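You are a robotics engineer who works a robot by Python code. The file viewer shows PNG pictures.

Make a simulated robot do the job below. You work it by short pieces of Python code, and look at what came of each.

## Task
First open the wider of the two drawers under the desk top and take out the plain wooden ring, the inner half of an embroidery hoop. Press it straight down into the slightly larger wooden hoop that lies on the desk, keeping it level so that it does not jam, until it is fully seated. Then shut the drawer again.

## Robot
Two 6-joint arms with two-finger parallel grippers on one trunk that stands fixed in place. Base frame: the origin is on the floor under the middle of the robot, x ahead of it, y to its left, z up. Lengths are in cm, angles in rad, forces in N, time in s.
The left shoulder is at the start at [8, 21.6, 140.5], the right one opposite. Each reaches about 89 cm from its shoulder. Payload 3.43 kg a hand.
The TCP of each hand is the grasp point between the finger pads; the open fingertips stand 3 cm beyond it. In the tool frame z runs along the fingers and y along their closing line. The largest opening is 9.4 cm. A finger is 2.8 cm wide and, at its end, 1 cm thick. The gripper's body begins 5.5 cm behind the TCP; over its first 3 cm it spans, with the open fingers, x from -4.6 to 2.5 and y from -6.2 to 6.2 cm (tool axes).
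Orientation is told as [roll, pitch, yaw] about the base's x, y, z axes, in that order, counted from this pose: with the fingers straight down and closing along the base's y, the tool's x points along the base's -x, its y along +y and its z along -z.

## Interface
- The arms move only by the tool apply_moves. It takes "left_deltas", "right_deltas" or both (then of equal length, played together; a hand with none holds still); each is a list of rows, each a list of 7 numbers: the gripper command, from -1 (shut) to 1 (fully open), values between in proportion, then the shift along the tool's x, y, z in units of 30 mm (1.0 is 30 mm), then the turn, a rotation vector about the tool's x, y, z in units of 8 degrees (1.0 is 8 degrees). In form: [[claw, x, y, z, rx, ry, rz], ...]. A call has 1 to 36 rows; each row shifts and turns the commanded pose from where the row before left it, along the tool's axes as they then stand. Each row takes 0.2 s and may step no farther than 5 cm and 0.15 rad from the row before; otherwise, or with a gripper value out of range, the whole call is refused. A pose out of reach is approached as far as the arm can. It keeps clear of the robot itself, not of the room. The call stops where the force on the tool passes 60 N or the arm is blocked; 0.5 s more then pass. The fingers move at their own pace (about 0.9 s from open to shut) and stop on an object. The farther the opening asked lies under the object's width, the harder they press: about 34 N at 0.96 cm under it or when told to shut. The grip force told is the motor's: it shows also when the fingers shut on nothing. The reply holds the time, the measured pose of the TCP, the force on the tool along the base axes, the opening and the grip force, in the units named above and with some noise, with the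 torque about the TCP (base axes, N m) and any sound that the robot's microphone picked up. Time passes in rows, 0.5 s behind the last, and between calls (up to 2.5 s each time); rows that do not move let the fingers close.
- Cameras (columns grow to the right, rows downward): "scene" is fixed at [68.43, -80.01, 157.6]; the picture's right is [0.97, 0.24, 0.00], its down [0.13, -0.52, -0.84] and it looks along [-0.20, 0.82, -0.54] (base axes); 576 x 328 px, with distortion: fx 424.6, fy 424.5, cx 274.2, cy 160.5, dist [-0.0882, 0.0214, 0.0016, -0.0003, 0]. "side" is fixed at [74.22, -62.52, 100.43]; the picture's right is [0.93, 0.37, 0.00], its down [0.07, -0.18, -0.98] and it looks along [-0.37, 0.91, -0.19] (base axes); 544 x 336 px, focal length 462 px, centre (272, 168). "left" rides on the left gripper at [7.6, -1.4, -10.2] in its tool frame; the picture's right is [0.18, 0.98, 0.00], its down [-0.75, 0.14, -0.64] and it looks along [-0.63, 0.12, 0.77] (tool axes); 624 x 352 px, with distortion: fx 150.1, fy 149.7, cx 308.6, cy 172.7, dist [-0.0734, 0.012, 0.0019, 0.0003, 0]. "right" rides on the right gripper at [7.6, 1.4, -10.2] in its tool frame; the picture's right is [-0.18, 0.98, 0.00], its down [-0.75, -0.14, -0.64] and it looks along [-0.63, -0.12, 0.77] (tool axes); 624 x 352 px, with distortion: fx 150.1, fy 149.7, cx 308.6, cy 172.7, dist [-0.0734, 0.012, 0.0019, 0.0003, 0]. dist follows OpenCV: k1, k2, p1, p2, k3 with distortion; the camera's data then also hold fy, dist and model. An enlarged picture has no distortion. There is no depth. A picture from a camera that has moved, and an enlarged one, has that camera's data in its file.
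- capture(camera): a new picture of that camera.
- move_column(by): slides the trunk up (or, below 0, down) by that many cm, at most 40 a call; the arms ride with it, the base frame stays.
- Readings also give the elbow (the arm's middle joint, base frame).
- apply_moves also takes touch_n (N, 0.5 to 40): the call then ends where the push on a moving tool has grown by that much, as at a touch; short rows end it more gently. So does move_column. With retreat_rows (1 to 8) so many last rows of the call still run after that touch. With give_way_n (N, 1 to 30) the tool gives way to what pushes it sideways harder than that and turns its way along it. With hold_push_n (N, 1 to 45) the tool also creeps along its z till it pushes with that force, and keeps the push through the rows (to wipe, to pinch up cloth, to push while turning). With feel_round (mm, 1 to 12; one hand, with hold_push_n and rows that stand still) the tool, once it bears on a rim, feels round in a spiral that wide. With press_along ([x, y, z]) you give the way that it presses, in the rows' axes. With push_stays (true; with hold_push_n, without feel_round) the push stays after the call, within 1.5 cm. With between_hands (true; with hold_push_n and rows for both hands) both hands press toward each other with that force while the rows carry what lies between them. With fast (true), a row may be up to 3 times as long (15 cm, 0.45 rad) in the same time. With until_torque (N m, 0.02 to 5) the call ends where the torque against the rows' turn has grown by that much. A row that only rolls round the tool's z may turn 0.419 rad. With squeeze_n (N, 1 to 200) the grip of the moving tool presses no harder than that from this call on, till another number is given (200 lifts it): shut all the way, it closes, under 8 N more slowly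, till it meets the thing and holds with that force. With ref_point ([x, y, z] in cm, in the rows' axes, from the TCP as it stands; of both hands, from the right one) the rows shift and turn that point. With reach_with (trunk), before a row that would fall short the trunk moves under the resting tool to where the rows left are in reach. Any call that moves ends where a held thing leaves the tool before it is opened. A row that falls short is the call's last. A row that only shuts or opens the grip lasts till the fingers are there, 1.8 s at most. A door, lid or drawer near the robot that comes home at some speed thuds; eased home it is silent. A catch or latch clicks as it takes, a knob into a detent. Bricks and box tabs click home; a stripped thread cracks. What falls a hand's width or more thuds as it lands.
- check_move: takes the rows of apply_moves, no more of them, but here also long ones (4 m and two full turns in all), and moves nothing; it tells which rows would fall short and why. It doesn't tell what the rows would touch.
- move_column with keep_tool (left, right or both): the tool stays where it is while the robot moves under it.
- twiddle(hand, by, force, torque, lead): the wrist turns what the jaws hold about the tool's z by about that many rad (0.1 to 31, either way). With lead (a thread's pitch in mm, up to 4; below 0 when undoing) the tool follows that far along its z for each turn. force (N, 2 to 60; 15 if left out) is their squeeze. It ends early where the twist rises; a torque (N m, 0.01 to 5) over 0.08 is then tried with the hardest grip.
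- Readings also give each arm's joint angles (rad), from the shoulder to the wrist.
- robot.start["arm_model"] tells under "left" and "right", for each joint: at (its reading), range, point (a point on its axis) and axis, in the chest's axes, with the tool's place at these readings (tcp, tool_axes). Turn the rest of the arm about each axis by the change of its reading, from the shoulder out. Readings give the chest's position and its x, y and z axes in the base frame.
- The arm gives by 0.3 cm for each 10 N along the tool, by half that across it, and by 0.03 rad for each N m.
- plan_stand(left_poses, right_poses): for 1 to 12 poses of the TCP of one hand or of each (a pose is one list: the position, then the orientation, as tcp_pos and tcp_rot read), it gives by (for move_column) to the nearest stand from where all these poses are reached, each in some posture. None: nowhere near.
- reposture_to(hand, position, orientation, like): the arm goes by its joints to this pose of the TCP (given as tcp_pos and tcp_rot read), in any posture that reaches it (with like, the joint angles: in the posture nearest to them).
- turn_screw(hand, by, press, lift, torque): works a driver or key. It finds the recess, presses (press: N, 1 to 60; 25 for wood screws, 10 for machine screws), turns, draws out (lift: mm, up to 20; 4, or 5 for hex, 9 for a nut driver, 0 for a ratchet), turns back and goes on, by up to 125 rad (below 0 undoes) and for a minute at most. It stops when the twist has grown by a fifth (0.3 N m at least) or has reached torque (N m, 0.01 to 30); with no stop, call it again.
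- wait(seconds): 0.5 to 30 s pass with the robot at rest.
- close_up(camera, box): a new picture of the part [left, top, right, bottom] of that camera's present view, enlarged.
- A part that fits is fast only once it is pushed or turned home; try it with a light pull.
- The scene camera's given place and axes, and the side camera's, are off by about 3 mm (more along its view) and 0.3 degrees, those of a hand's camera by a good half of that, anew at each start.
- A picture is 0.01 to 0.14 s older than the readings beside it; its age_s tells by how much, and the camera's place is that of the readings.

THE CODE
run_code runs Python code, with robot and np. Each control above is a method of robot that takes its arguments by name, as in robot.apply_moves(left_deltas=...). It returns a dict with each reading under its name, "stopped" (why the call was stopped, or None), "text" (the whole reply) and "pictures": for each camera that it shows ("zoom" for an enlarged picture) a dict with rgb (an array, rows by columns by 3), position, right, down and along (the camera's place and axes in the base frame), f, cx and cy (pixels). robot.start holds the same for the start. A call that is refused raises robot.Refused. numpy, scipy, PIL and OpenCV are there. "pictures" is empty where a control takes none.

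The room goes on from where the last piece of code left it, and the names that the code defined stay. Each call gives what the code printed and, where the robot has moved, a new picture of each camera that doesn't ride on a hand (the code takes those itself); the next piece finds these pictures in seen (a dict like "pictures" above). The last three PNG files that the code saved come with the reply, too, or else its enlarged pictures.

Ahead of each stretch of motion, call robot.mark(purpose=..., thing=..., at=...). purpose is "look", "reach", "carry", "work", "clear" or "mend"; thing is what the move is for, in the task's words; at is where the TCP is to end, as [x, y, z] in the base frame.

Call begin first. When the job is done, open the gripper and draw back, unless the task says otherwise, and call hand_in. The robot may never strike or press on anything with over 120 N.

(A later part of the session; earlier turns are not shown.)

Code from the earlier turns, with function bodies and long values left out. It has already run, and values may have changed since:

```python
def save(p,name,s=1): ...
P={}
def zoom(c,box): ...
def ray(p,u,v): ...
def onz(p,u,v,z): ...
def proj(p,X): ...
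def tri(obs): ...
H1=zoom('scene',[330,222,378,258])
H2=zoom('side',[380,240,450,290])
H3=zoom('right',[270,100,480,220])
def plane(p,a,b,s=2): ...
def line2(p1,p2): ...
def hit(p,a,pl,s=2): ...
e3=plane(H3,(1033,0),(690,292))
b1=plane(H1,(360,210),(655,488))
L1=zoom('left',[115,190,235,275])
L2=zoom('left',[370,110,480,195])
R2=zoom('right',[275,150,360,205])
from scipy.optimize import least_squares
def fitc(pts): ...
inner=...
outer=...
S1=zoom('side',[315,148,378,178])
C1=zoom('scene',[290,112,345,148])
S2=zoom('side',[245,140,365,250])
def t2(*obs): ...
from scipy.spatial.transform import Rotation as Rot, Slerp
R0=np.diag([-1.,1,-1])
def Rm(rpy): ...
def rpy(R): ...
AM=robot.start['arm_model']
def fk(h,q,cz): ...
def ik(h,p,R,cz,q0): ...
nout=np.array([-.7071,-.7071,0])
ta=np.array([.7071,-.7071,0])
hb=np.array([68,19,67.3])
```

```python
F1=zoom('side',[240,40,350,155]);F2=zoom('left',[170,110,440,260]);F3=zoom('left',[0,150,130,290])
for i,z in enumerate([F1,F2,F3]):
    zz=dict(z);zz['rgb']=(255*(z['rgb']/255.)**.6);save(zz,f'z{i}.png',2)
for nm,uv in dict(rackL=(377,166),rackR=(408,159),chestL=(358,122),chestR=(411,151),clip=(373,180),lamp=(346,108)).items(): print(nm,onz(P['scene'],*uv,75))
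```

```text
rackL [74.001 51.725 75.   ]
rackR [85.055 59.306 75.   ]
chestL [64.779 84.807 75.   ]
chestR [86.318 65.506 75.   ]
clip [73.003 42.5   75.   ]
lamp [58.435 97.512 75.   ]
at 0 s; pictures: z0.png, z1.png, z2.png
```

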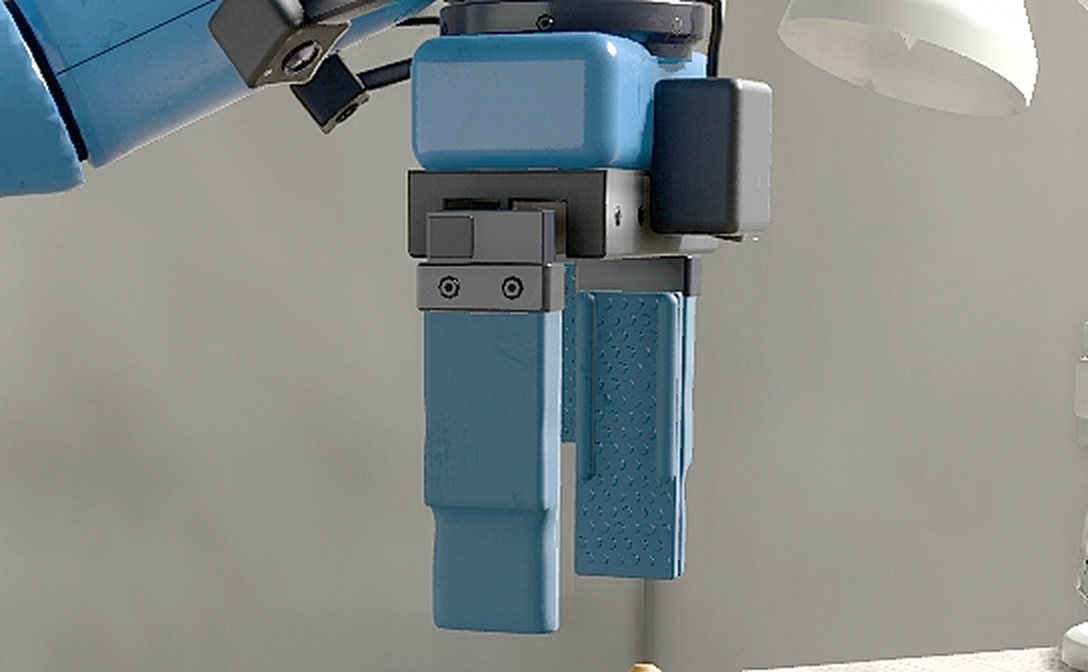

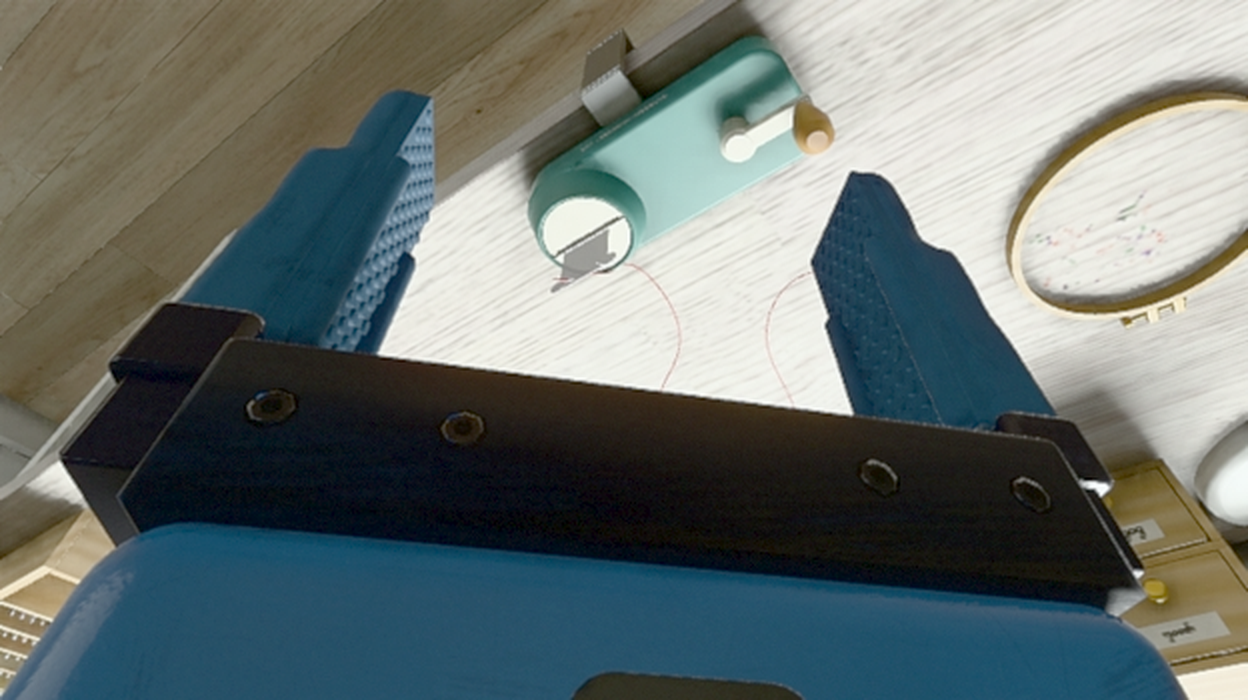

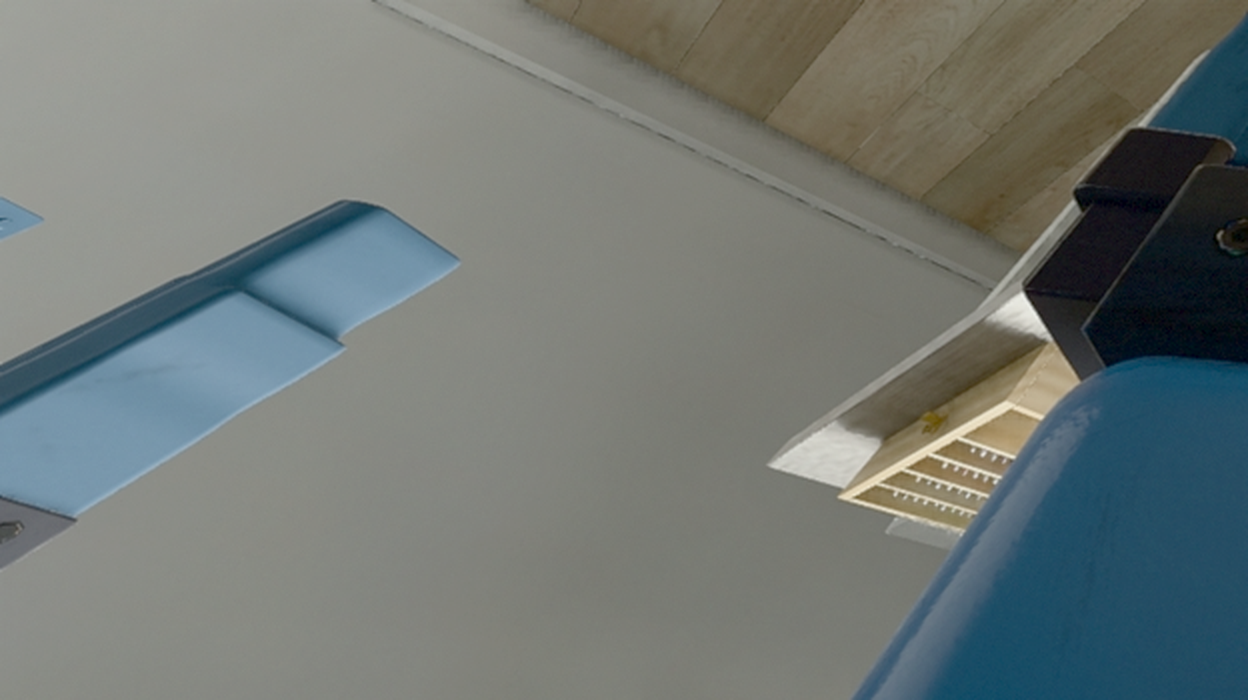

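```python
def Rh(th): return Rm([0,-np.radians(90-th),np.radians(45)])@Rot.from_rotvec([0,0,np.pi/2]).as_matrix()
for cz in (110,112,122):
    for d in (0,6,12,20,28): print(cz,d,ik('right',hb+nout*d,Rh(15),cz,[-.5,.4,0,1,0.8,-.5,.7]))
for p,t in [((62,26,83),20),((62,26,83),30),((66,26,83),20),((66,26,83),25),((58,24,83),30),((58,24,80),30),((60,20,80),25)]:
    print(p,t,ik('left',np.array(p),Rm([0,-np.radians(t),0]),112,[0,.9,0,1.2,0,-1.8,0]))
S={'r':robot.start}
def pose(h):
    r=S['r'];return np.array(r[h+'_tcp_pos'],float),Rm(r[h+'_tcp_rot'])
def claw(w): return float(np.clip(2*w/9.4-1,-1,1))
def rows_from(p0,Rs,wps):
    rows=[];p=np.array(p0,float);R=Rs
    for q,Q,c in wps:
        rows.append([float(c),*map(float,R.T@(np.array(q)-p)/3),*map(float,Rot.from_matrix(R.T@Q).as_rotvec()/np.radians(8))]);p=np.array(q,float);R=Q
    return rows
def ease(n):
    v=np.minimum(1,np.minimum(np.arange(n)+1,n-np.arange(n))/3.);return np.cumsum(v)/v.sum()
def path(p0,Ra,p1,Rb,n,c0,c1,ctrl=None):
    from math import comb
    C=[np.array(p0,float)]+[np.array(c,float) for c in (ctrl or [])]+[np.array(p1,float)];k=len(C)-1
    rv=Rot.from_matrix(Ra.T@Rb).as_rotvec();out=[]
    for s in ease(n):
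        out.append((sum(comb(k,i)*s**i*(1-s)**(k-i)*C[i] for i in range(k+1)),Ra@Rot.from_rotvec(rv*s).as_matrix(),c0+(c1-c0)*s))
    return out
pr,Rr=pose('right');pl,Rl=pose('left')
pre=hb-Rh(15)[:,2]*11.5
print(pre, pre+[0,0,28.5])
wr=path(pr,Rr,[pre[0],pre[1],pre[2]+28.5],Rh(15),20,1,claw(3.2))
q=AM['right']['at']
for w in wr[::2]:
    q,e,m=ik('right',w[0],w[1],140.5,q);print(q,e,m)
```

```text
110 0 (array([-0.524,  0.559, -0.   ,  0.853,  1.162, -0.276,  0.354]), 0.0, 0.82)
110 6 (array([-0.491,  0.345, -0.   ,  1.199,  0.876, -0.374,  0.652]), 0.0, 1.16)
110 12 (array([-0.449,  0.17 , -0.   ,  1.444,  0.819, -0.452,  0.714]), 0.0, 1.12)
110 20 (array([-0.372, -0.04 , -0.   ,  1.693,  0.864, -0.536,  0.668]), 0.0, 0.87)
110 28 (array([-0.253, -0.236, -0.   ,  1.881,  0.992, -0.626,  0.527]), 0.0, 0.68)
112 0 (array([-0.524,  0.591, -0.   ,  0.731,  1.485, -0.254,  0.019]), 0.0, 0.7)
112 6 (array([-0.491,  0.357, -0.   ,  1.117,  1.03 , -0.333,  0.488]), 0.0, 1.08)
112 12 (array([-0.449,  0.176,  0.   ,  1.373,  0.927, -0.41 ,  0.595]), 0.0, 1.19)
112 20 (array([-0.372, -0.036,  0.   ,  1.627,  0.952, -0.497,  0.568]), 0.0, 0.94)
112 28 (array([-0.253, -0.232,  0.   ,  1.815,  1.068, -0.594,  0.434]), 0.0, 0.75)
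122 0 (array([-0.536,  0.736, -0.   ,  0.218,  2.486, -0.345, -1.026]), 2.3, 0.18)
122 6 (array([-0.491,  0.662,  0.   ,  0.218,  2.518, -0.499, -1.085]), 0.03, 0.18)
122 12 (array([-0.449,  0.287, -0.   ,  0.885,  1.917, -0.346, -0.456]), 0.0, 0.85)
122 20 (array([-0.372,  0.04 , -0.   ,  1.215,  1.643, -0.4  , -0.191]), 0.0, 1.18)
122 28 (array([-0.253, -0.16 ,  0.   ,  1.426,  1.576, -0.513, -0.157]), 0.0, 0.99)
(62, 26, 83) 20 (array([ 0.094,  0.54 , -0.   ,  1.799,  0.035, -1.992, -0.074]), 0.0, 0.02)
(62, 26, 83) 30 (array([ 0.101,  0.445,  0.   ,  1.912,  0.053, -1.835, -0.074]), 0.0, 0.17)
(66, 26, 83) 20 (array([ 0.087,  0.63 ,  0.   ,  1.63 ,  0.032, -1.912, -0.071]), 0.0, 0.09)
(66, 26, 83) 25 (array([ 0.09 ,  0.582,  0.   ,  1.696,  0.04 , -1.843, -0.071]), 0.0, 0.16)
(58, 24, 83) 30 (array([ 0.061,  0.356, -0.   ,  2.064,  0.033, -1.898, -0.043]), 0.0, 0.11)
(58, 24, 80) 30 (array([ 0.061,  0.302,  0.   ,  2.03 ,  0.032, -1.81 , -0.046]), 0.0, 0.2)
(60, 20, 80) 25 (array([-0.036,  0.395, -0.   ,  1.912, -0.016, -1.871,  0.028]), 0.0, 0.14)
[60.145 11.145 70.276] [60.145 11.145 98.776]
[-0.464  0.447  0.     1.405  0.018 -1.833  0.48 ] 0.0 0.17
[-0.443  0.419  0.     1.456  0.098 -1.76   0.54 ] 0.0 0.25
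[-0.421  0.383 -0.     1.507  0.187 -1.655  0.607] 0.0 0.35
[-0.403  0.345 -0.     1.546  0.269 -1.533  0.667] 0.0 0.47
[-0.391  0.306 -0.     1.572  0.344 -1.392  0.719] 0.0 0.61
[-0.386  0.269 -0.     1.583  0.414 -1.235  0.763] 0.0 0.77
[-0.39   0.236  0.     1.578  0.482 -1.061  0.796] 0.0 0.95
[-0.403  0.21  -0.     1.554  0.554 -0.873  0.817] 0.0 1.01
[-0.425  0.195 -0.     1.51   0.642 -0.673  0.815] 0.0 1.06
[-0.45   0.192 -0.     1.457  0.747 -0.498  0.778] 0.0 1.11
at 0 s; pictures: none, as the robot has not moved
```

```python
def show(r,hs=('left','right')):
    print('t',r.get('time_s'),'stopped:',r['stopped'],'chest',r.get('chest position'))
    for h in hs:
        print(h,r[h+'_tcp_pos'],r[h+'_tcp_rot'],'F',r[h+'_ft_force'],'T',r[h+'_ft_torque'],'open',r[h+'_opening'],r[h+'_gripper_force'],'q',r[h+'_joint angles'])
    for l in r['text'].split('\n'):
        if not l.startswith(('left_','right_','time_s','chest','trunk')): print('  ',l)
def go(left=None,right=None,check=False,**kw):
    a={}
    if left: a['left_deltas']=rows_from(*pose('left'),left)
    if right: a['right_deltas']=rows_from(*pose('right'),right)
    if check:
        print(robot.check_move(**a)['text']);return
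    r=robot.apply_moves(**a,**kw);S['r']=r;show(r);return r
pre=hb+nout*10+[0,0,1.7]
wr=path(pr,Rr,pre+[0,0,28.5],Rh(15),17,1,claw(3.2))
wl=path(pl,Rl,[62,32,84],Rm([0,-np.radians(28),0]),17,1,claw(4),ctrl=[[54,35,93]])
go(wl,wr,check=True)
print(max(np.linalg.norm(x[4:])*np.radians(8) for x in rows_from(pr,Rr,wr)))
print(ik('left',np.array([62,32,84]),Rm([0,-np.radians(28),0]),112,[0,.9,0,1.2,0,-1.8,0]))
```

```text
every row is in reach
0.09972521768193832
(array([ 0.231,  0.503, -0.   ,  1.862,  0.113, -1.885, -0.17 ]), 0.0, 0.12)
at 0 s; pictures: scene, side
```

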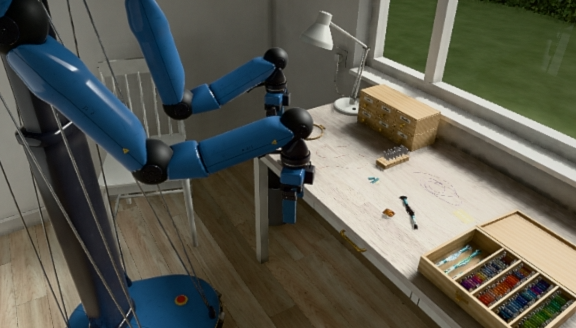

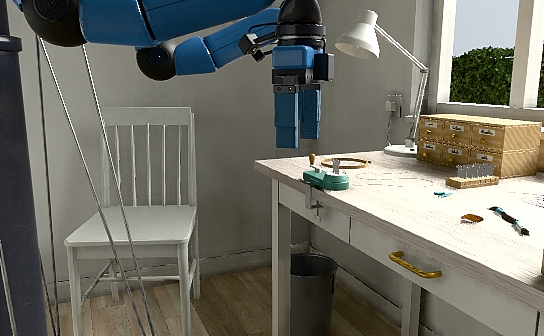

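```python
robot.mark(purpose='reach',thing='handle of the wider drawer',at=[float(x) for x in pre])
r=go(wl,wr)
by=float(pre[2]-r['right_tcp_pos'][2]);print(by)
if r['stopped'] is None and abs(by+28.5)<1:
    r=robot.move_column(by=by,keep_tool='left');S['r']=r;show(r)
A=list(robot.capture(camera='right')['pictures'].values())[0];save(A,'z0.png',2)
```

```text
t 3.8 stopped: None chest [0.04, 0.1, 140.49]
left [62.05, 32.04, 83.96] [-0.003, -0.489, -0.001] F [0.3, 0.0, -0.4] T [-0.01, 0.0, 0.0] open 4.01 0.1 q [0.234, 0.293, 0.0, 1.243, 0.127, -1.065, -0.271]
right [60.82, 11.73, 97.59] [1.31, -0.002, -0.786] F [-0.3, 0.4, 0.9] T [0.04, 0.01, -0.01] open 3.29 0.0 q [-0.464, 0.22, 0.0, 1.37, 0.833, -0.422, 0.696]
   left joints allow a turn about the tool's z of: [2.618, -3.142]
   right joints allow a turn about the tool's z of: [2.269, -3.665]
-28.590000000000003
t 8.7 stopped: None chest [0.05, 0.08, 111.87]
left [62.12, 32.14, 84.05] [-0.003, -0.489, -0.001] F [-0.5, 0.4, 1.3] T [0.0, 0.01, 0.01] open 4.01 0.1 q [0.234, 0.506, 0.0, 1.864, 0.119, -1.892, -0.171]
right [60.69, 11.95, 68.74] [1.307, -0.001, -0.785] F [-0.2, 0.3, 0.2] T [0.03, 0.01, 0.01] open 3.29 0.1 q [-0.464, 0.22, 0.0, 1.37, 0.831, -0.424, 0.698]
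at 9 s; pictures: scene, side, z0.png
```

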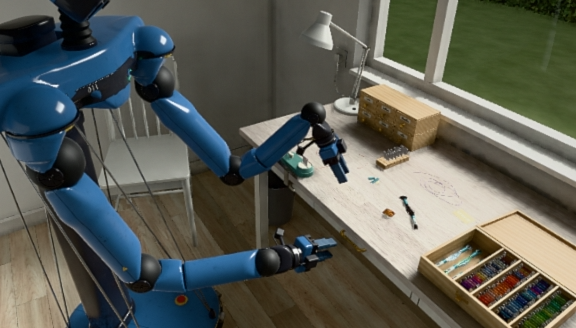

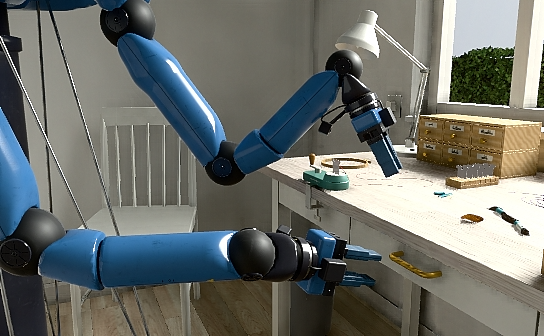

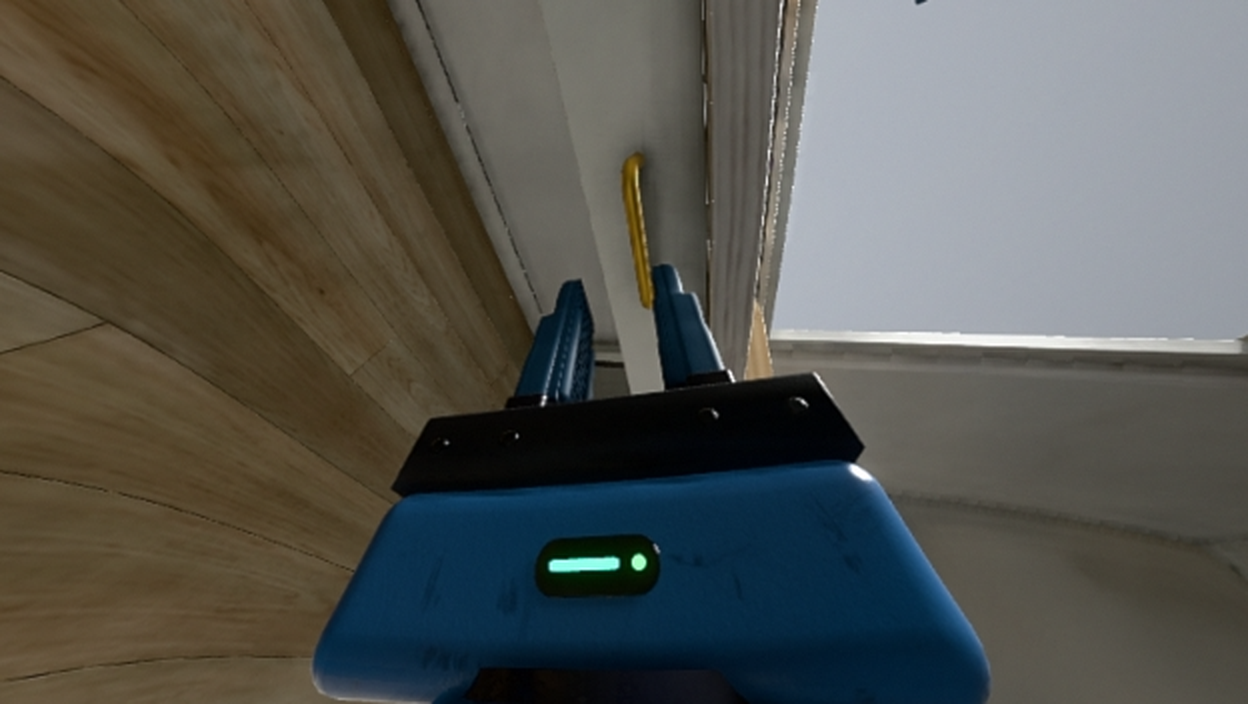

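```python
A1=zoom('right',[270,60,400,165]);LA=list(robot.capture(camera='left')['pictures'].values())[0]
C2=zoom('scene',[282,116,334,146])
save(A1,'z0.png',2);save(LA,'z1.png',2);save(C2,'z2.png',2)
print(A1['position'],proj(A1,[hb,hb+ta*4,hb-ta*4])*2)
```

```text
[48.5  10.47 72.88] [[500.823 420.245]
 [523.536 575.751]
 [471.792 221.489]]
at 9 s; pictures: z0.png, z1.png, z2.png
```

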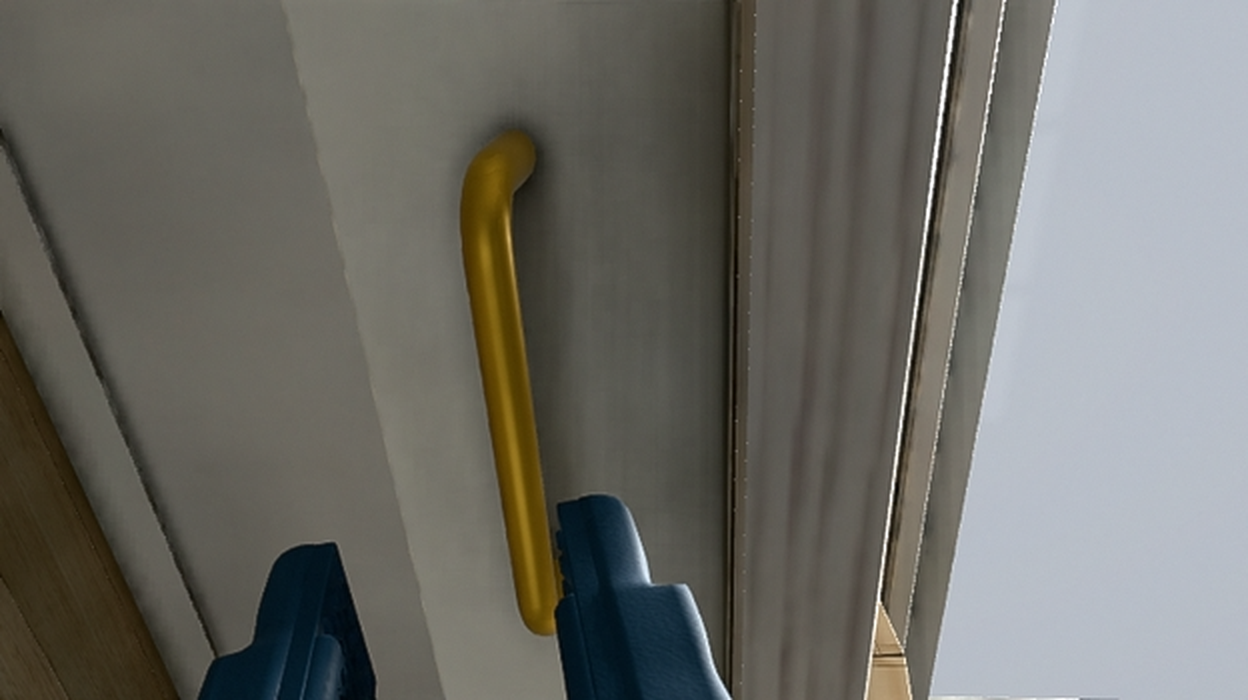

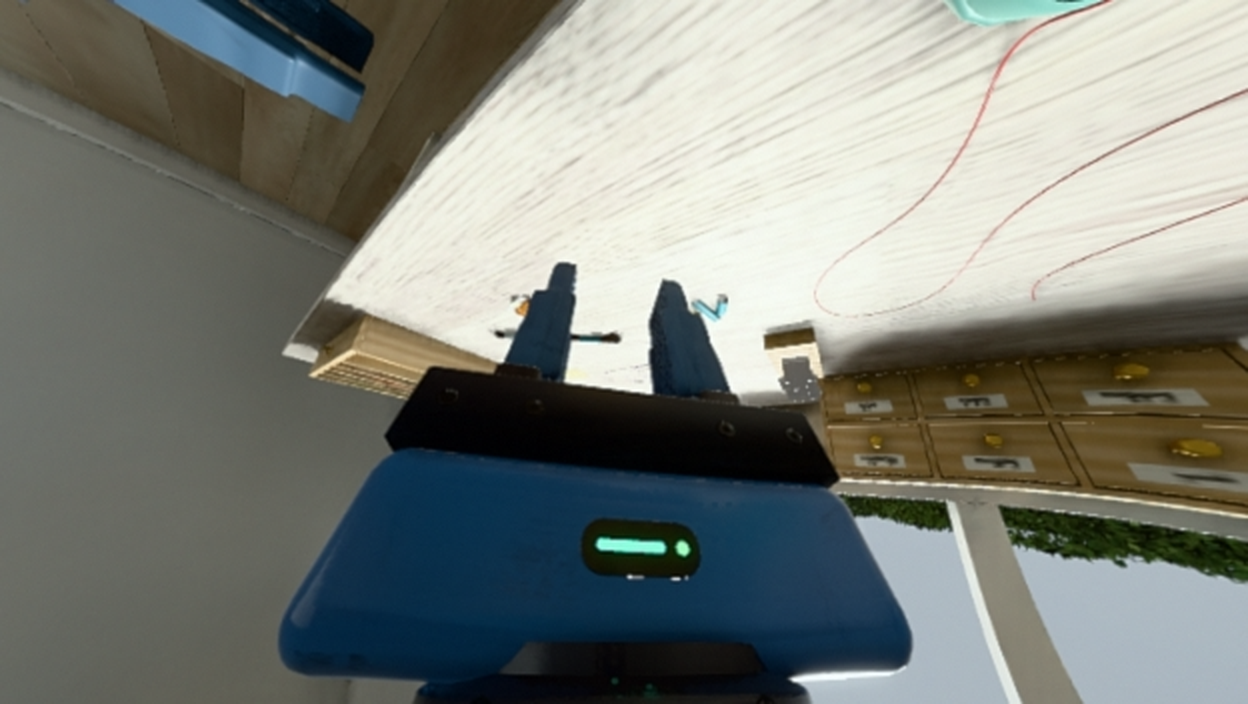

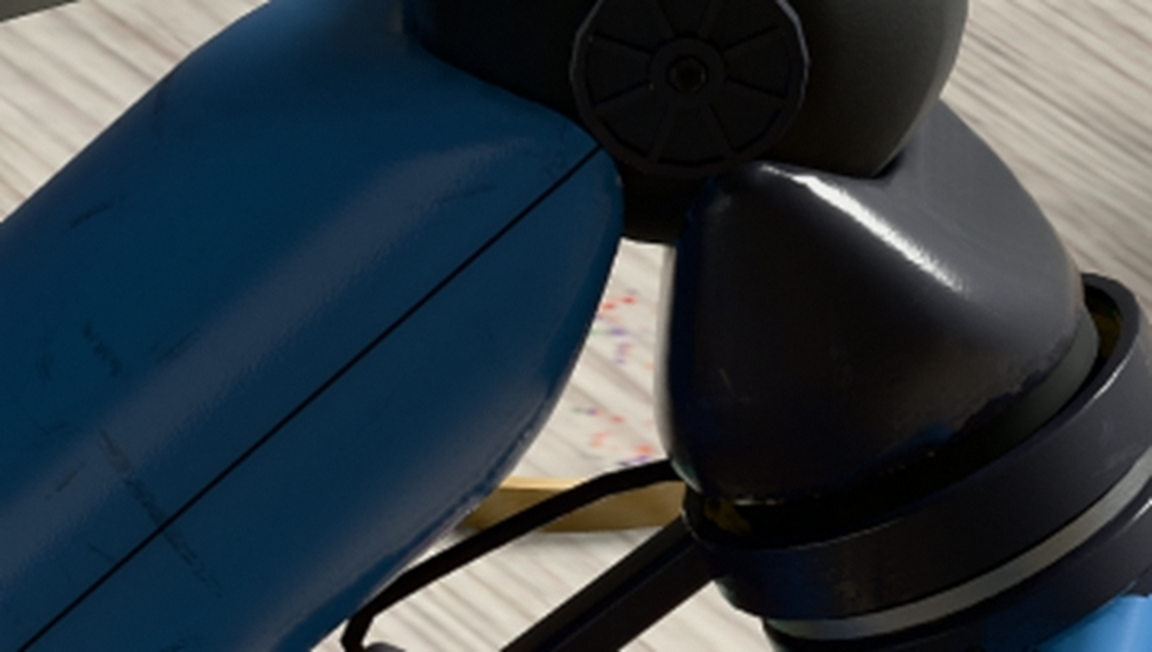

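```python
b4=plane(A1,(488,250),(536,590))
print('bar',line2(b4,b1))
e4=plane(LA,(583,0),(287,341));e5=plane(A1,(950,0),(880,595))
print('edge',line2(e4,e5),line2(e4,e3))
print(onz(LA,583/2,0,75),onz(LA,287/2,341/2,75))
print('foot',t2((A1,516,155),(H2,375,180)))
print('bendL',t2((A1,487,205),(H1,352,190),(H2,228,207),(H3,700,188)))
print('bendR',t2((A1,540,615),(H1,685,508),(H2,675,472)))
edge=(np.array([.7071,.7071,0]),83.8*.7071)
print('top underside',hit(A1,(753,300),edge),'top',hit(A1,(915,300),edge))
face=(np.array([.7071,.7071,0]),90*.7071)
print('front bottom',hit(A1,(352,300),face),'front top',hit(A1,(728,300),face))
```

```text
bar (array([68.466, 18.306, 67.592]), array([-0.693,  0.721, -0.008]))
edge (array([66.685, 16.737, 75.176]), array([ 0.699, -0.715,  0.012])) (array([66.505, 16.793, 75.864]), array([ 0.696, -0.717,  0.041]))
[54.825 28.898 75.   ] [104.975 -22.152  75.   ]
foot (array([66.274, 23.812, 67.602]), [0.22, 0.22])
bendL (array([64.858, 21.986, 67.568]), [0.12, 0.33, 0.41, 0.15])
bendR (array([71.174, 15.256, 67.572]), [0.11, 0.28, 0.35])
top underside [64.54  19.26  72.638] top [64.736 19.064 75.172]
front bottom [67.842 22.158 63.509] front top [68.505 21.495 72.066]
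at 9 s; pictures: none, as the robot has not moved
```

```python
yaw=np.radians(44.5);nout=-np.array([np.cos(yaw),np.sin(yaw),0]);ta=np.array([np.sin(yaw),-np.cos(yaw),0])
RH=Rm([0,-np.radians(75),yaw])@Rot.from_rotvec([0,0,np.pi/2]).as_matrix()
hb=np.array([68.05,18.7,67.6]);gp=hb-1.85*RH[:,2]
robot.mark(purpose='reach',thing='handle of the wider drawer',at=[float(x) for x in gp])
p,R=pose('right')
w=path(p,R,gp,RH,8,claw(3.2),claw(3.2))
r=go(right=w)
if r['stopped'] is None and np.linalg.norm(r['right_ft_force'])<5:
    r=robot.apply_moves(right_deltas=[[-1,0,0,0,0,0,0]]);S['r']=r;show(r,['right'])
save(zoom('right',[220,60,420,220]),'z0.png',2);save(zoom('side',[340,215,470,310]),'z1.png',2)
```

```text
t 10.7 stopped: None chest [0.07, 0.09, 111.86]
left [62.03, 32.09, 83.98] [-0.003, -0.489, -0.001] F [-0.6, -0.2, 0.0] T [0.0, -0.01, 0.0] open 4.01 0.1 q [0.234, 0.504, 0.0, 1.864, 0.119, -1.89, -0.171]
right [66.91, 17.33, 68.16] [1.307, -0.002, -0.793] F [1.1, 0.2, 0.1] T [0.01, -0.01, 0.0] open 3.29 0.0 q [-0.511, 0.494, 0.0, 0.935, 1.115, -0.288, 0.4]
   right joints allow a turn about the tool's z of: [2.618, -3.316]
t 11.7 stopped: None chest [0.1, 0.08, 111.86]
right [66.96, 17.36, 67.96] [1.305, -0.002, -0.794] F [-2.9, -0.8, -0.1] T [-0.09, -0.06, -0.07] open 1.0 34.0 q [-0.508, 0.492, 0.0, 0.932, 1.117, -0.29, 0.394]
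   right joints allow a turn about the tool's z of: [2.618, -3.316]
at 12 s; pictures: scene, side, z0.png, z1.png
```

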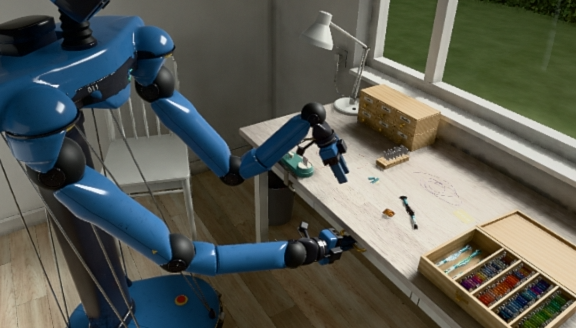

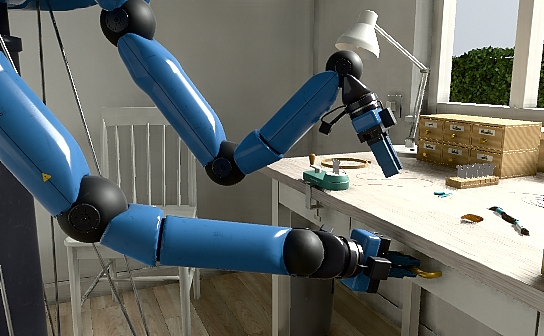

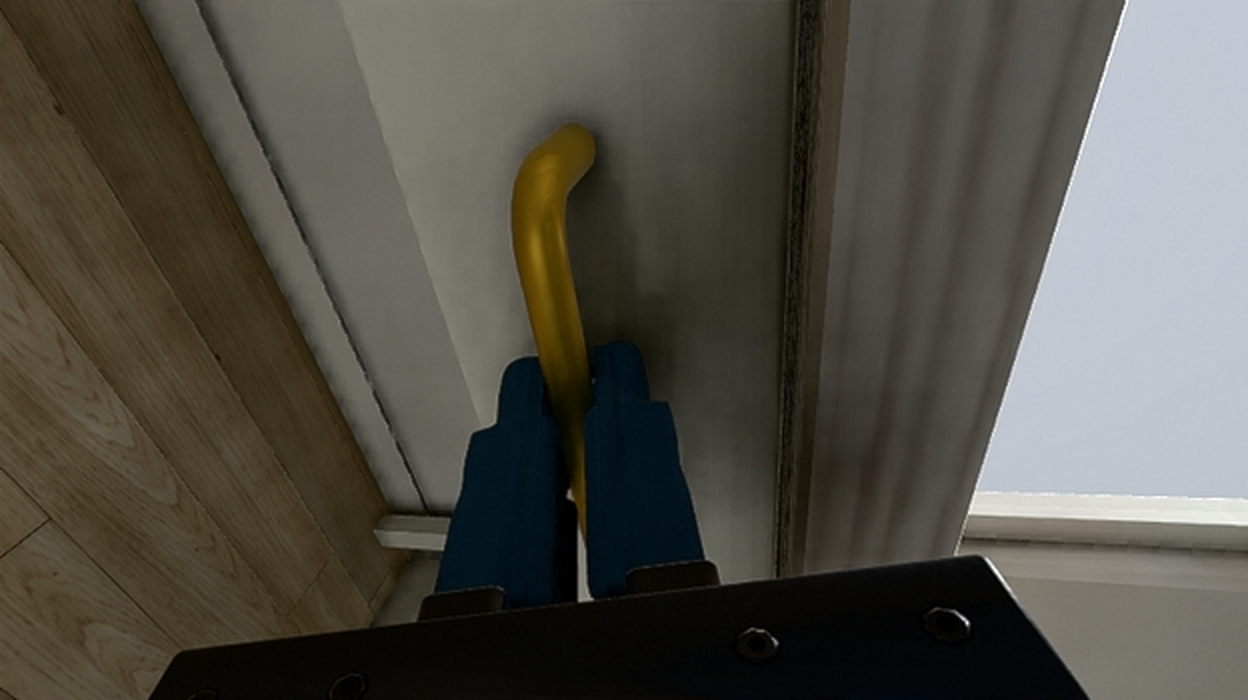

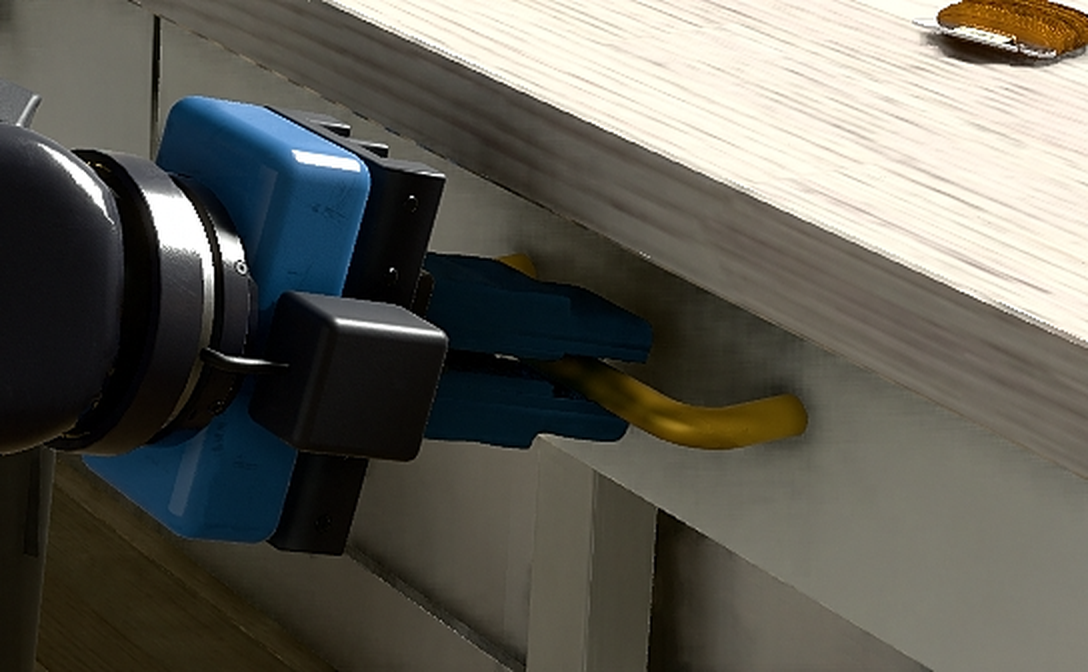

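```python
p,R=pose('right');shut_p=p.copy()
tgt=p+nout*24
robot.mark(purpose='work',thing='the wider drawer',at=[float(x) for x in tgt])
r=go(right=path(p,R,tgt,R,22,-1,-1),give_way_n=8)
save(zoom('scene',[230,170,440,328]),'z0.png',2)
LB=list(robot.capture(camera='left')['pictures'].values())[0];save(LB,'z1.png',2)
```

```text
t 16.6 stopped: None chest [0.23, -0.05, 111.86]
left [62.05, 32.07, 83.81] [-0.001, -0.487, -0.002] F [-0.5, -1.0, -0.5] T [0.0, -0.01, 0.0] open 4.01 0.1 q [0.234, 0.504, 0.0, 1.862, 0.119, -1.89, -0.173]
right [50.08, 0.44, 67.85] [1.307, -0.003, -0.794] F [7.9, -3.5, 0.3] T [-0.03, -0.13, 0.01] open 1.0 34.2 q [-0.284, -0.182, 0.0, 1.799, 0.986, -0.578, 0.524]
   right joints allow a turn about the tool's z of: [2.443, -3.491]
at 17 s; pictures: scene, side, z0.png, z1.png
```

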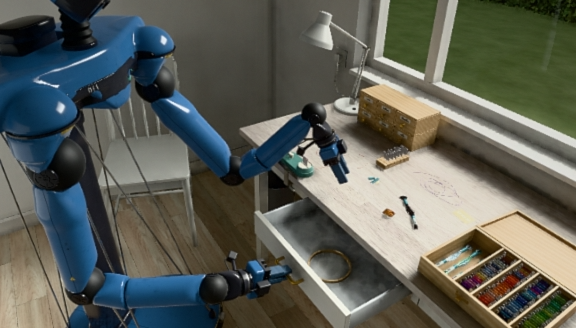

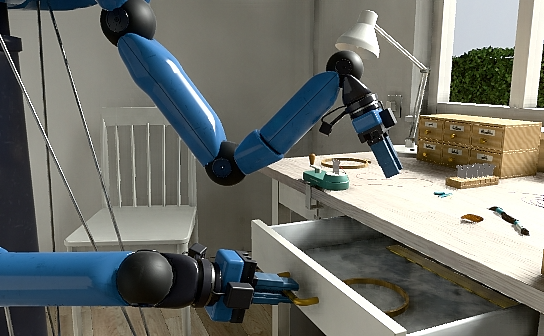

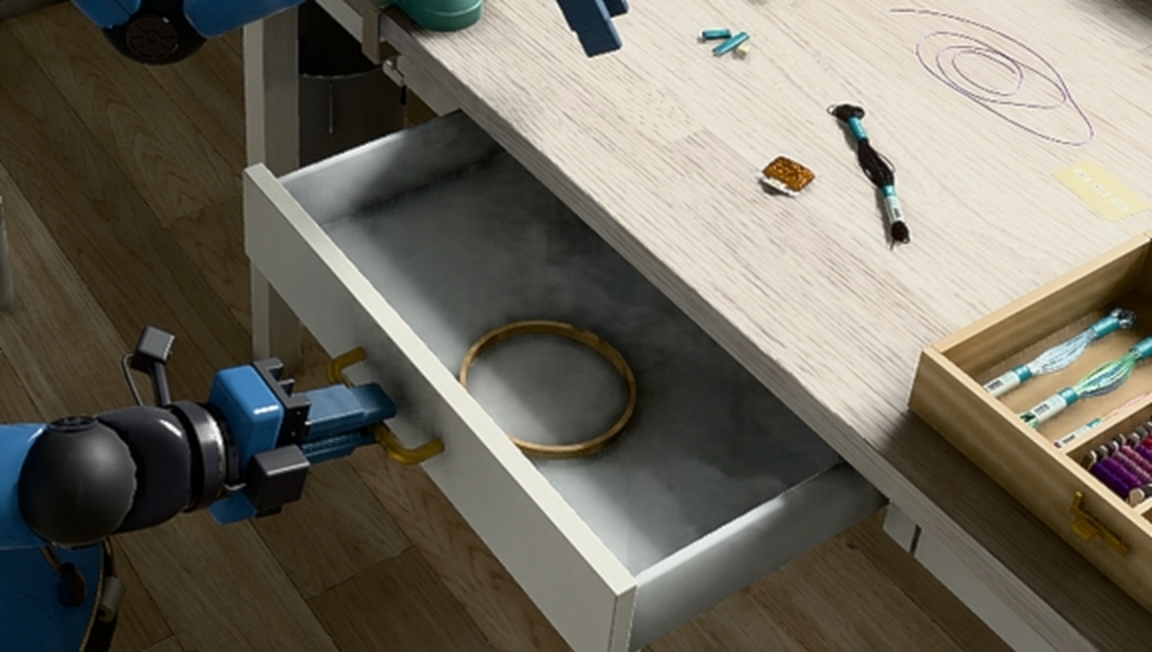

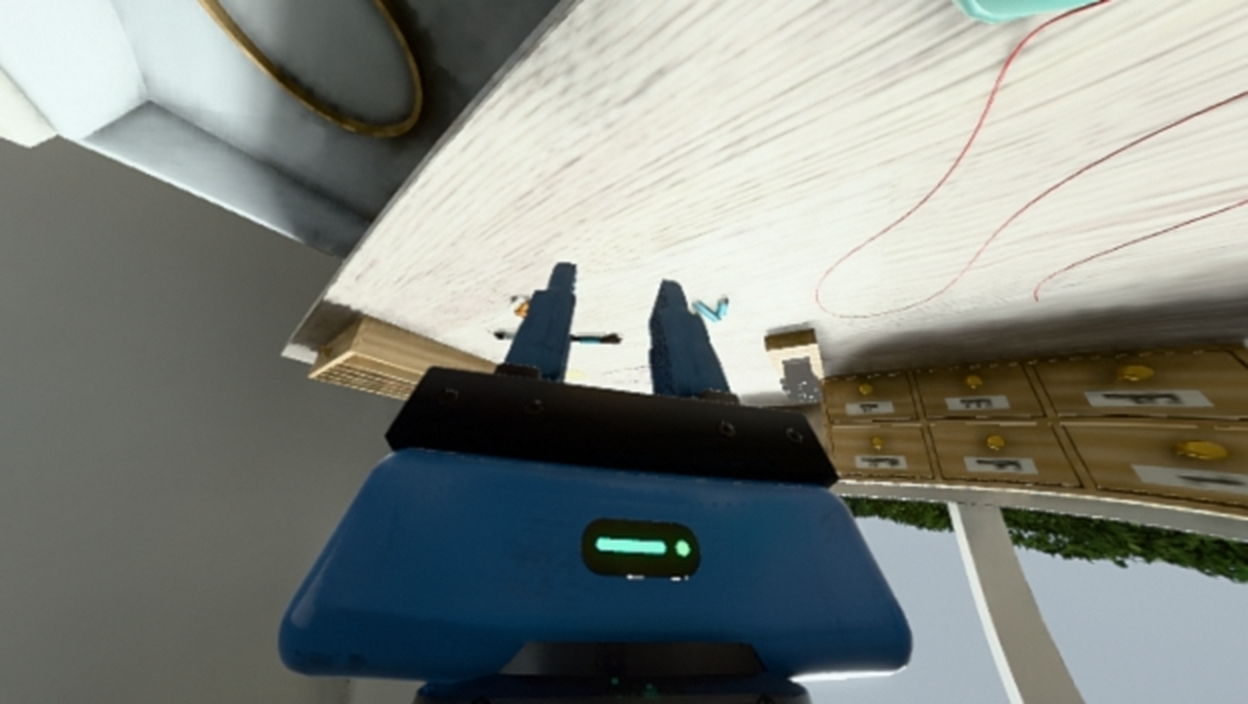

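```python
def sg(z,name,s=2,g=.6):
    zz=dict(z);zz['rgb']=(255*(z['rgb']/255.)**g);save(zz,name,s)
G1=zoom('scene',[298,244,362,288]);G2=zoom('side',[335,265,425,325]);G3=zoom('left',[60,0,240,100])
for i,z in enumerate([G1,G2,G3]): sg(z,f'z{i}.png')
```

```text
at 17 s; pictures: z0.png, z1.png, z2.png
```

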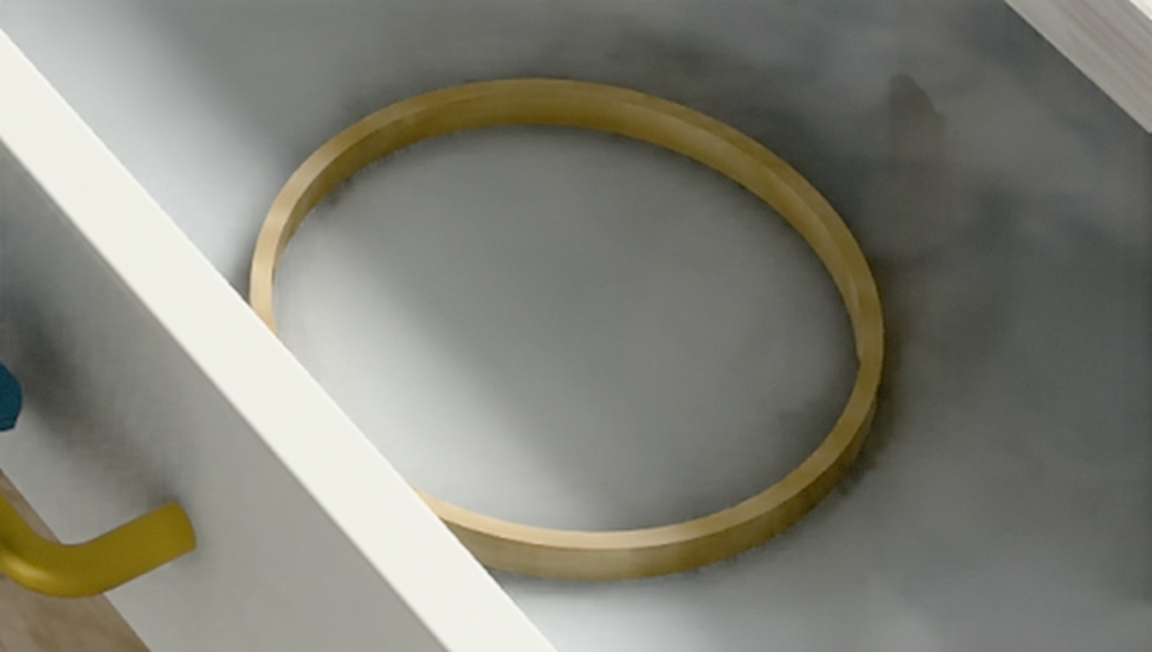

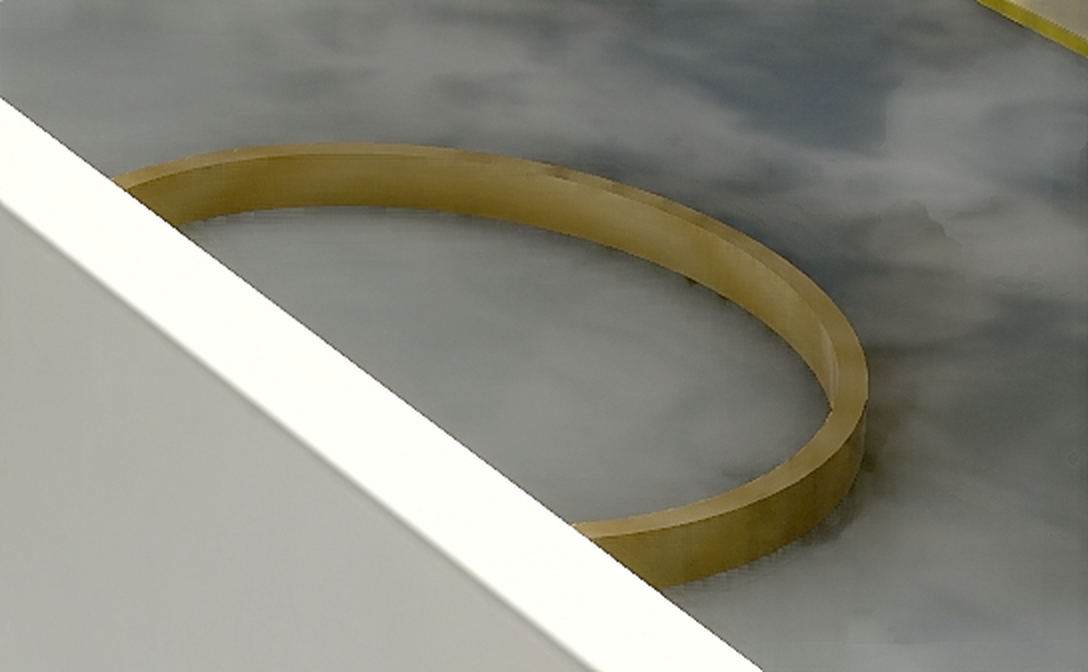

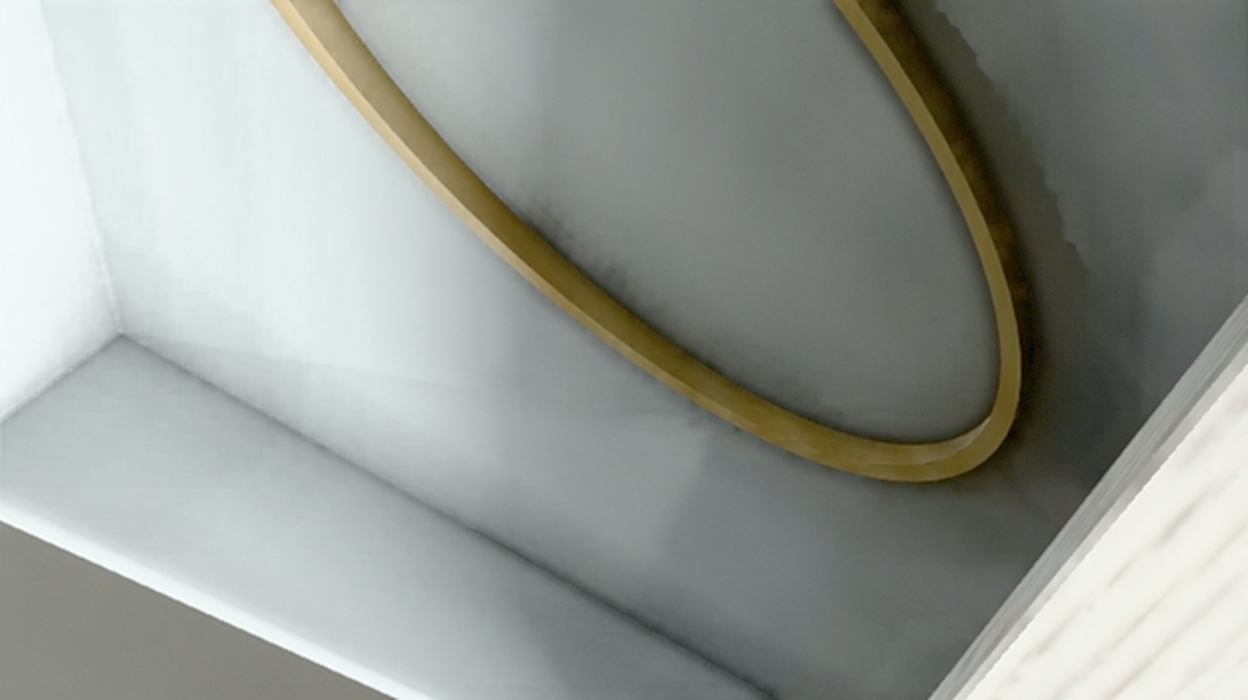

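```python
def fc(p,pts,z,s=2): return fitc([onz(p,(u+.5)/s-.5,(v+.5)/s-.5,z) for u,v in pts])
g1o=[(250,290),(275,200),(330,140),(420,95),(540,78),(660,99),(770,152),(850,235),(884,340),(860,430),(780,505),(680,541),(590,548),(500,537)]
g1i=[(272,290),(861,360),(820,447),(750,500),(670,526),(590,532),(500,521),(430,494)]
g1b=[(520,574),(590,580),(680,572),(770,539),(840,480)]
g1ib=[(350,177),(420,143),(540,124),(640,139),(740,185),(820,260)]
g2o=[(130,173),(230,149),(350,142),(500,155),(620,184),(750,238),(830,300),(868,385),(830,460),(750,503),(650,531),(600,537)]
g3o=[(272,0),(350,103),(450,208),(550,298),(700,407),(820,464),(920,482),(990,457),(1021,375),(1005,275),(960,165),(900,65),(855,0)]
for z in (64.5,65,65.5):
    print(z,fc(G1,g1o,z),fc(G1,g1i,z),'\n',fc(G2,g2o,z),fc(G3,g3o,z))
def circ(c,r,z,n=180):
    a=np.linspace(0,2*np.pi,n);return np.stack([c[0]+r*np.cos(a),c[1]+r*np.sin(a),a*0+z],1)
c=fc(G1,g1o,65)[0]
for dz in (.8,.9,1.0):
    print(dz,[round(np.linalg.norm(onz(G1,u/2,v/2,65-dz)[:2]-c[:2]),2) for u,v in g1b+g1ib])
# hoop height from side
s1o=[(107,312),(150,274),(250,254),(480,246),(650,252),(800,272),(900,303),(918,335),(850,369),(750,384),(600,392),(450,391),(280,378),(160,352)]
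c=fc(S1,s1o,75.9)[0];print(c)
pl_=(np.array([-.22,.975,0]),np.array([-.22,.975,0])@onz(S1,550/2,392/2,75.9))
print(hit(S1,(550,392),pl_)-hit(S1,(550,443),pl_))
X=onz(G2,670/2,527/2,65);pl_=(np.array([-.17,.985,0]),np.array([-.17,.985,0])@X)
print(hit(G2,(670,527),pl_)-hit(G2,(667,588),pl_))
```

```text
64.5 (array([63.092, 10.503,  6.408]), np.float64(0.04353971342140639)) (array([63.113, 10.472,  5.965]), np.float64(0.025950134144552273)) 
 (array([62.494, 10.445,  6.428]), np.float64(0.034959954427717044)) (array([63.269,  9.241,  6.503]), np.float64(0.048963273678366726))
65 (array([63.121, 10.017,  6.374]), np.float64(0.04330588035825933)) (array([63.141,  9.987,  5.933]), np.float64(0.02581076715902597)) 
 (array([62.658,  9.43 ,  6.339]), np.float64(0.034473453499723306)) (array([63.012,  9.67 ,  6.372]), np.float64(0.04798125854698121))
65.5 (array([63.149,  9.531,  6.34 ]), np.float64(0.04307204732578107)) (array([63.17 ,  9.501,  5.901]), np.float64(0.02567140023334602)) 
 (array([62.821,  8.414,  6.249]), np.float64(0.03398695266594487)) (array([62.755, 10.099,  6.242]), np.float64(0.04699924344666595))
0.8 [np.float64(6.48), np.float64(6.46), np.float64(6.46), np.float64(6.44), np.float64(6.41), np.float64(5.86), np.float64(5.82), np.float64(5.86), np.float64(5.86), np.float64(5.84), np.float64(5.86)]
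0.9 [np.float64(6.39), np.float64(6.37), np.float64(6.38), np.float64(6.38), np.float64(6.37), np.float64(5.92), np.float64(5.91), np.float64(5.96), np.float64(5.96), np.float64(5.92), np.float64(5.92)]
1.0 [np.float64(6.31), np.float64(6.28), np.float64(6.3), np.float64(6.32), np.float64(6.33), np.float64(5.99), np.float64(6.0), np.float64(6.07), np.float64(6.07), np.float64(6.01), np.float64(5.98)]
[44.249 68.734  6.955]
[-0.025 -0.006  0.838]
[-0.004 -0.001  0.909]
at 17 s; pictures: none, as the robot has not moved
```

```python
print('lamp shade rim',tri([(P['scene'],317,42),(P['side'],357,50)]),'top',tri([(P['scene'],325,13),(P['side'],369,12)]))
rc=np.array([63.0,9.7,0]);hc=np.array([44.6,69.6,0])
for s in (1,-1):
  for cz in (111.9,116,121):
    out=[]
    for c,z in ((rc,67.6),(rc,81),(hc,82),(hc,78.9)):
        q,e,m=ik('left',c+s*6.12*ta+[0,0,z],Rm([0,0,yaw]),cz,[0,.9,0,1.2,0,-1.8,0]);out.append((e,m,round(q[3],2)))
    print(s,cz,out)
print(S['r']['text'])
```

```text
lamp shade rim (array([ 44.831,  82.687, 108.528]), [0.89, 0.89]) top (array([ 47.45 ,  84.166, 119.633]), [0.57, 0.57])
1 111.9 [(0.0, 0.4, np.float64(0.76)), (0.0, 0.03, np.float64(1.07)), (0.0, -0.04, np.float64(1.19)), (0.0, 0.03, np.float64(1.15))]
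1 116 [(0.0, 0.5, np.float64(0.54)), (0.0, 0.13, np.float64(1.01)), (0.0, 0.05, np.float64(1.14)), (0.0, 0.13, np.float64(1.08))]
1 121 [(0.65, 0.18, np.float64(0.22)), (0.0, 0.27, np.float64(0.9)), (0.0, 0.18, np.float64(1.05)), (0.0, 0.26, np.float64(0.97))]
-1 111.9 [(0.0, 0.11, np.float64(1.42)), (0.0, -0.24, np.float64(1.62)), (0.0, 0.02, np.float64(1.07)), (0.0, 0.09, np.float64(1.03))]
-1 116 [(0.0, 0.23, np.float64(1.32)), (0.0, -0.14, np.float64(1.58)), (0.0, 0.11, np.float64(1.02)), (0.0, 0.19, np.float64(0.96))]
-1 121 [(0.0, 0.39, np.float64(1.16)), (0.0, -0.01, np.float64(1.5)), (0.0, 0.24, np.float64(0.91)), (0.0, 0.33, np.float64(0.83))]
time_s: 16.6
left_tcp_pos: [62.05, 32.07, 83.81]
left_tcp_rot: [-0.001, -0.487, -0.002]
left_ft_force: [-0.5, -1.0, -0.5]
left_ft_torque: [0.0, -0.01, 0.0]
left_opening: 4.01
left_gripper_force: 0.1
left_joint angles: [0.234, 0.504, 0.0, 1.862, 0.119, -1.89, -0.173]
left_elbow: [28.34, 26.47, 81.84]
right_tcp_pos: [50.08, 0.44, 67.85]
right_tcp_rot: [1.307, -0.003, -0.794]
right_ft_force: [7.9, -3.5, 0.3]
right_ft_torque: [-0.03, -0.13, 0.01]
right_opening: 1.0
right_gripper_force: 34.2
right_joint angles: [-0.284, -0.182, 0.0, 1.799, 0.986, -0.578, 0.524]
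right_elbow: [5.12, -22.06, 75.71]
right joints allow a turn about the tool's z of: [2.443, -3.491]
trunk travel left (down, up): [-45.0, 39.0]
chest position: [0.23, -0.05, 111.86]
chest axes: [[1.0, -0.0001, -0.0016], [0.0001, 1.0, 0.0005], [0.0016, -0.0005, 1.0]]
at 17 s; pictures: none, as the robot has not moved
```

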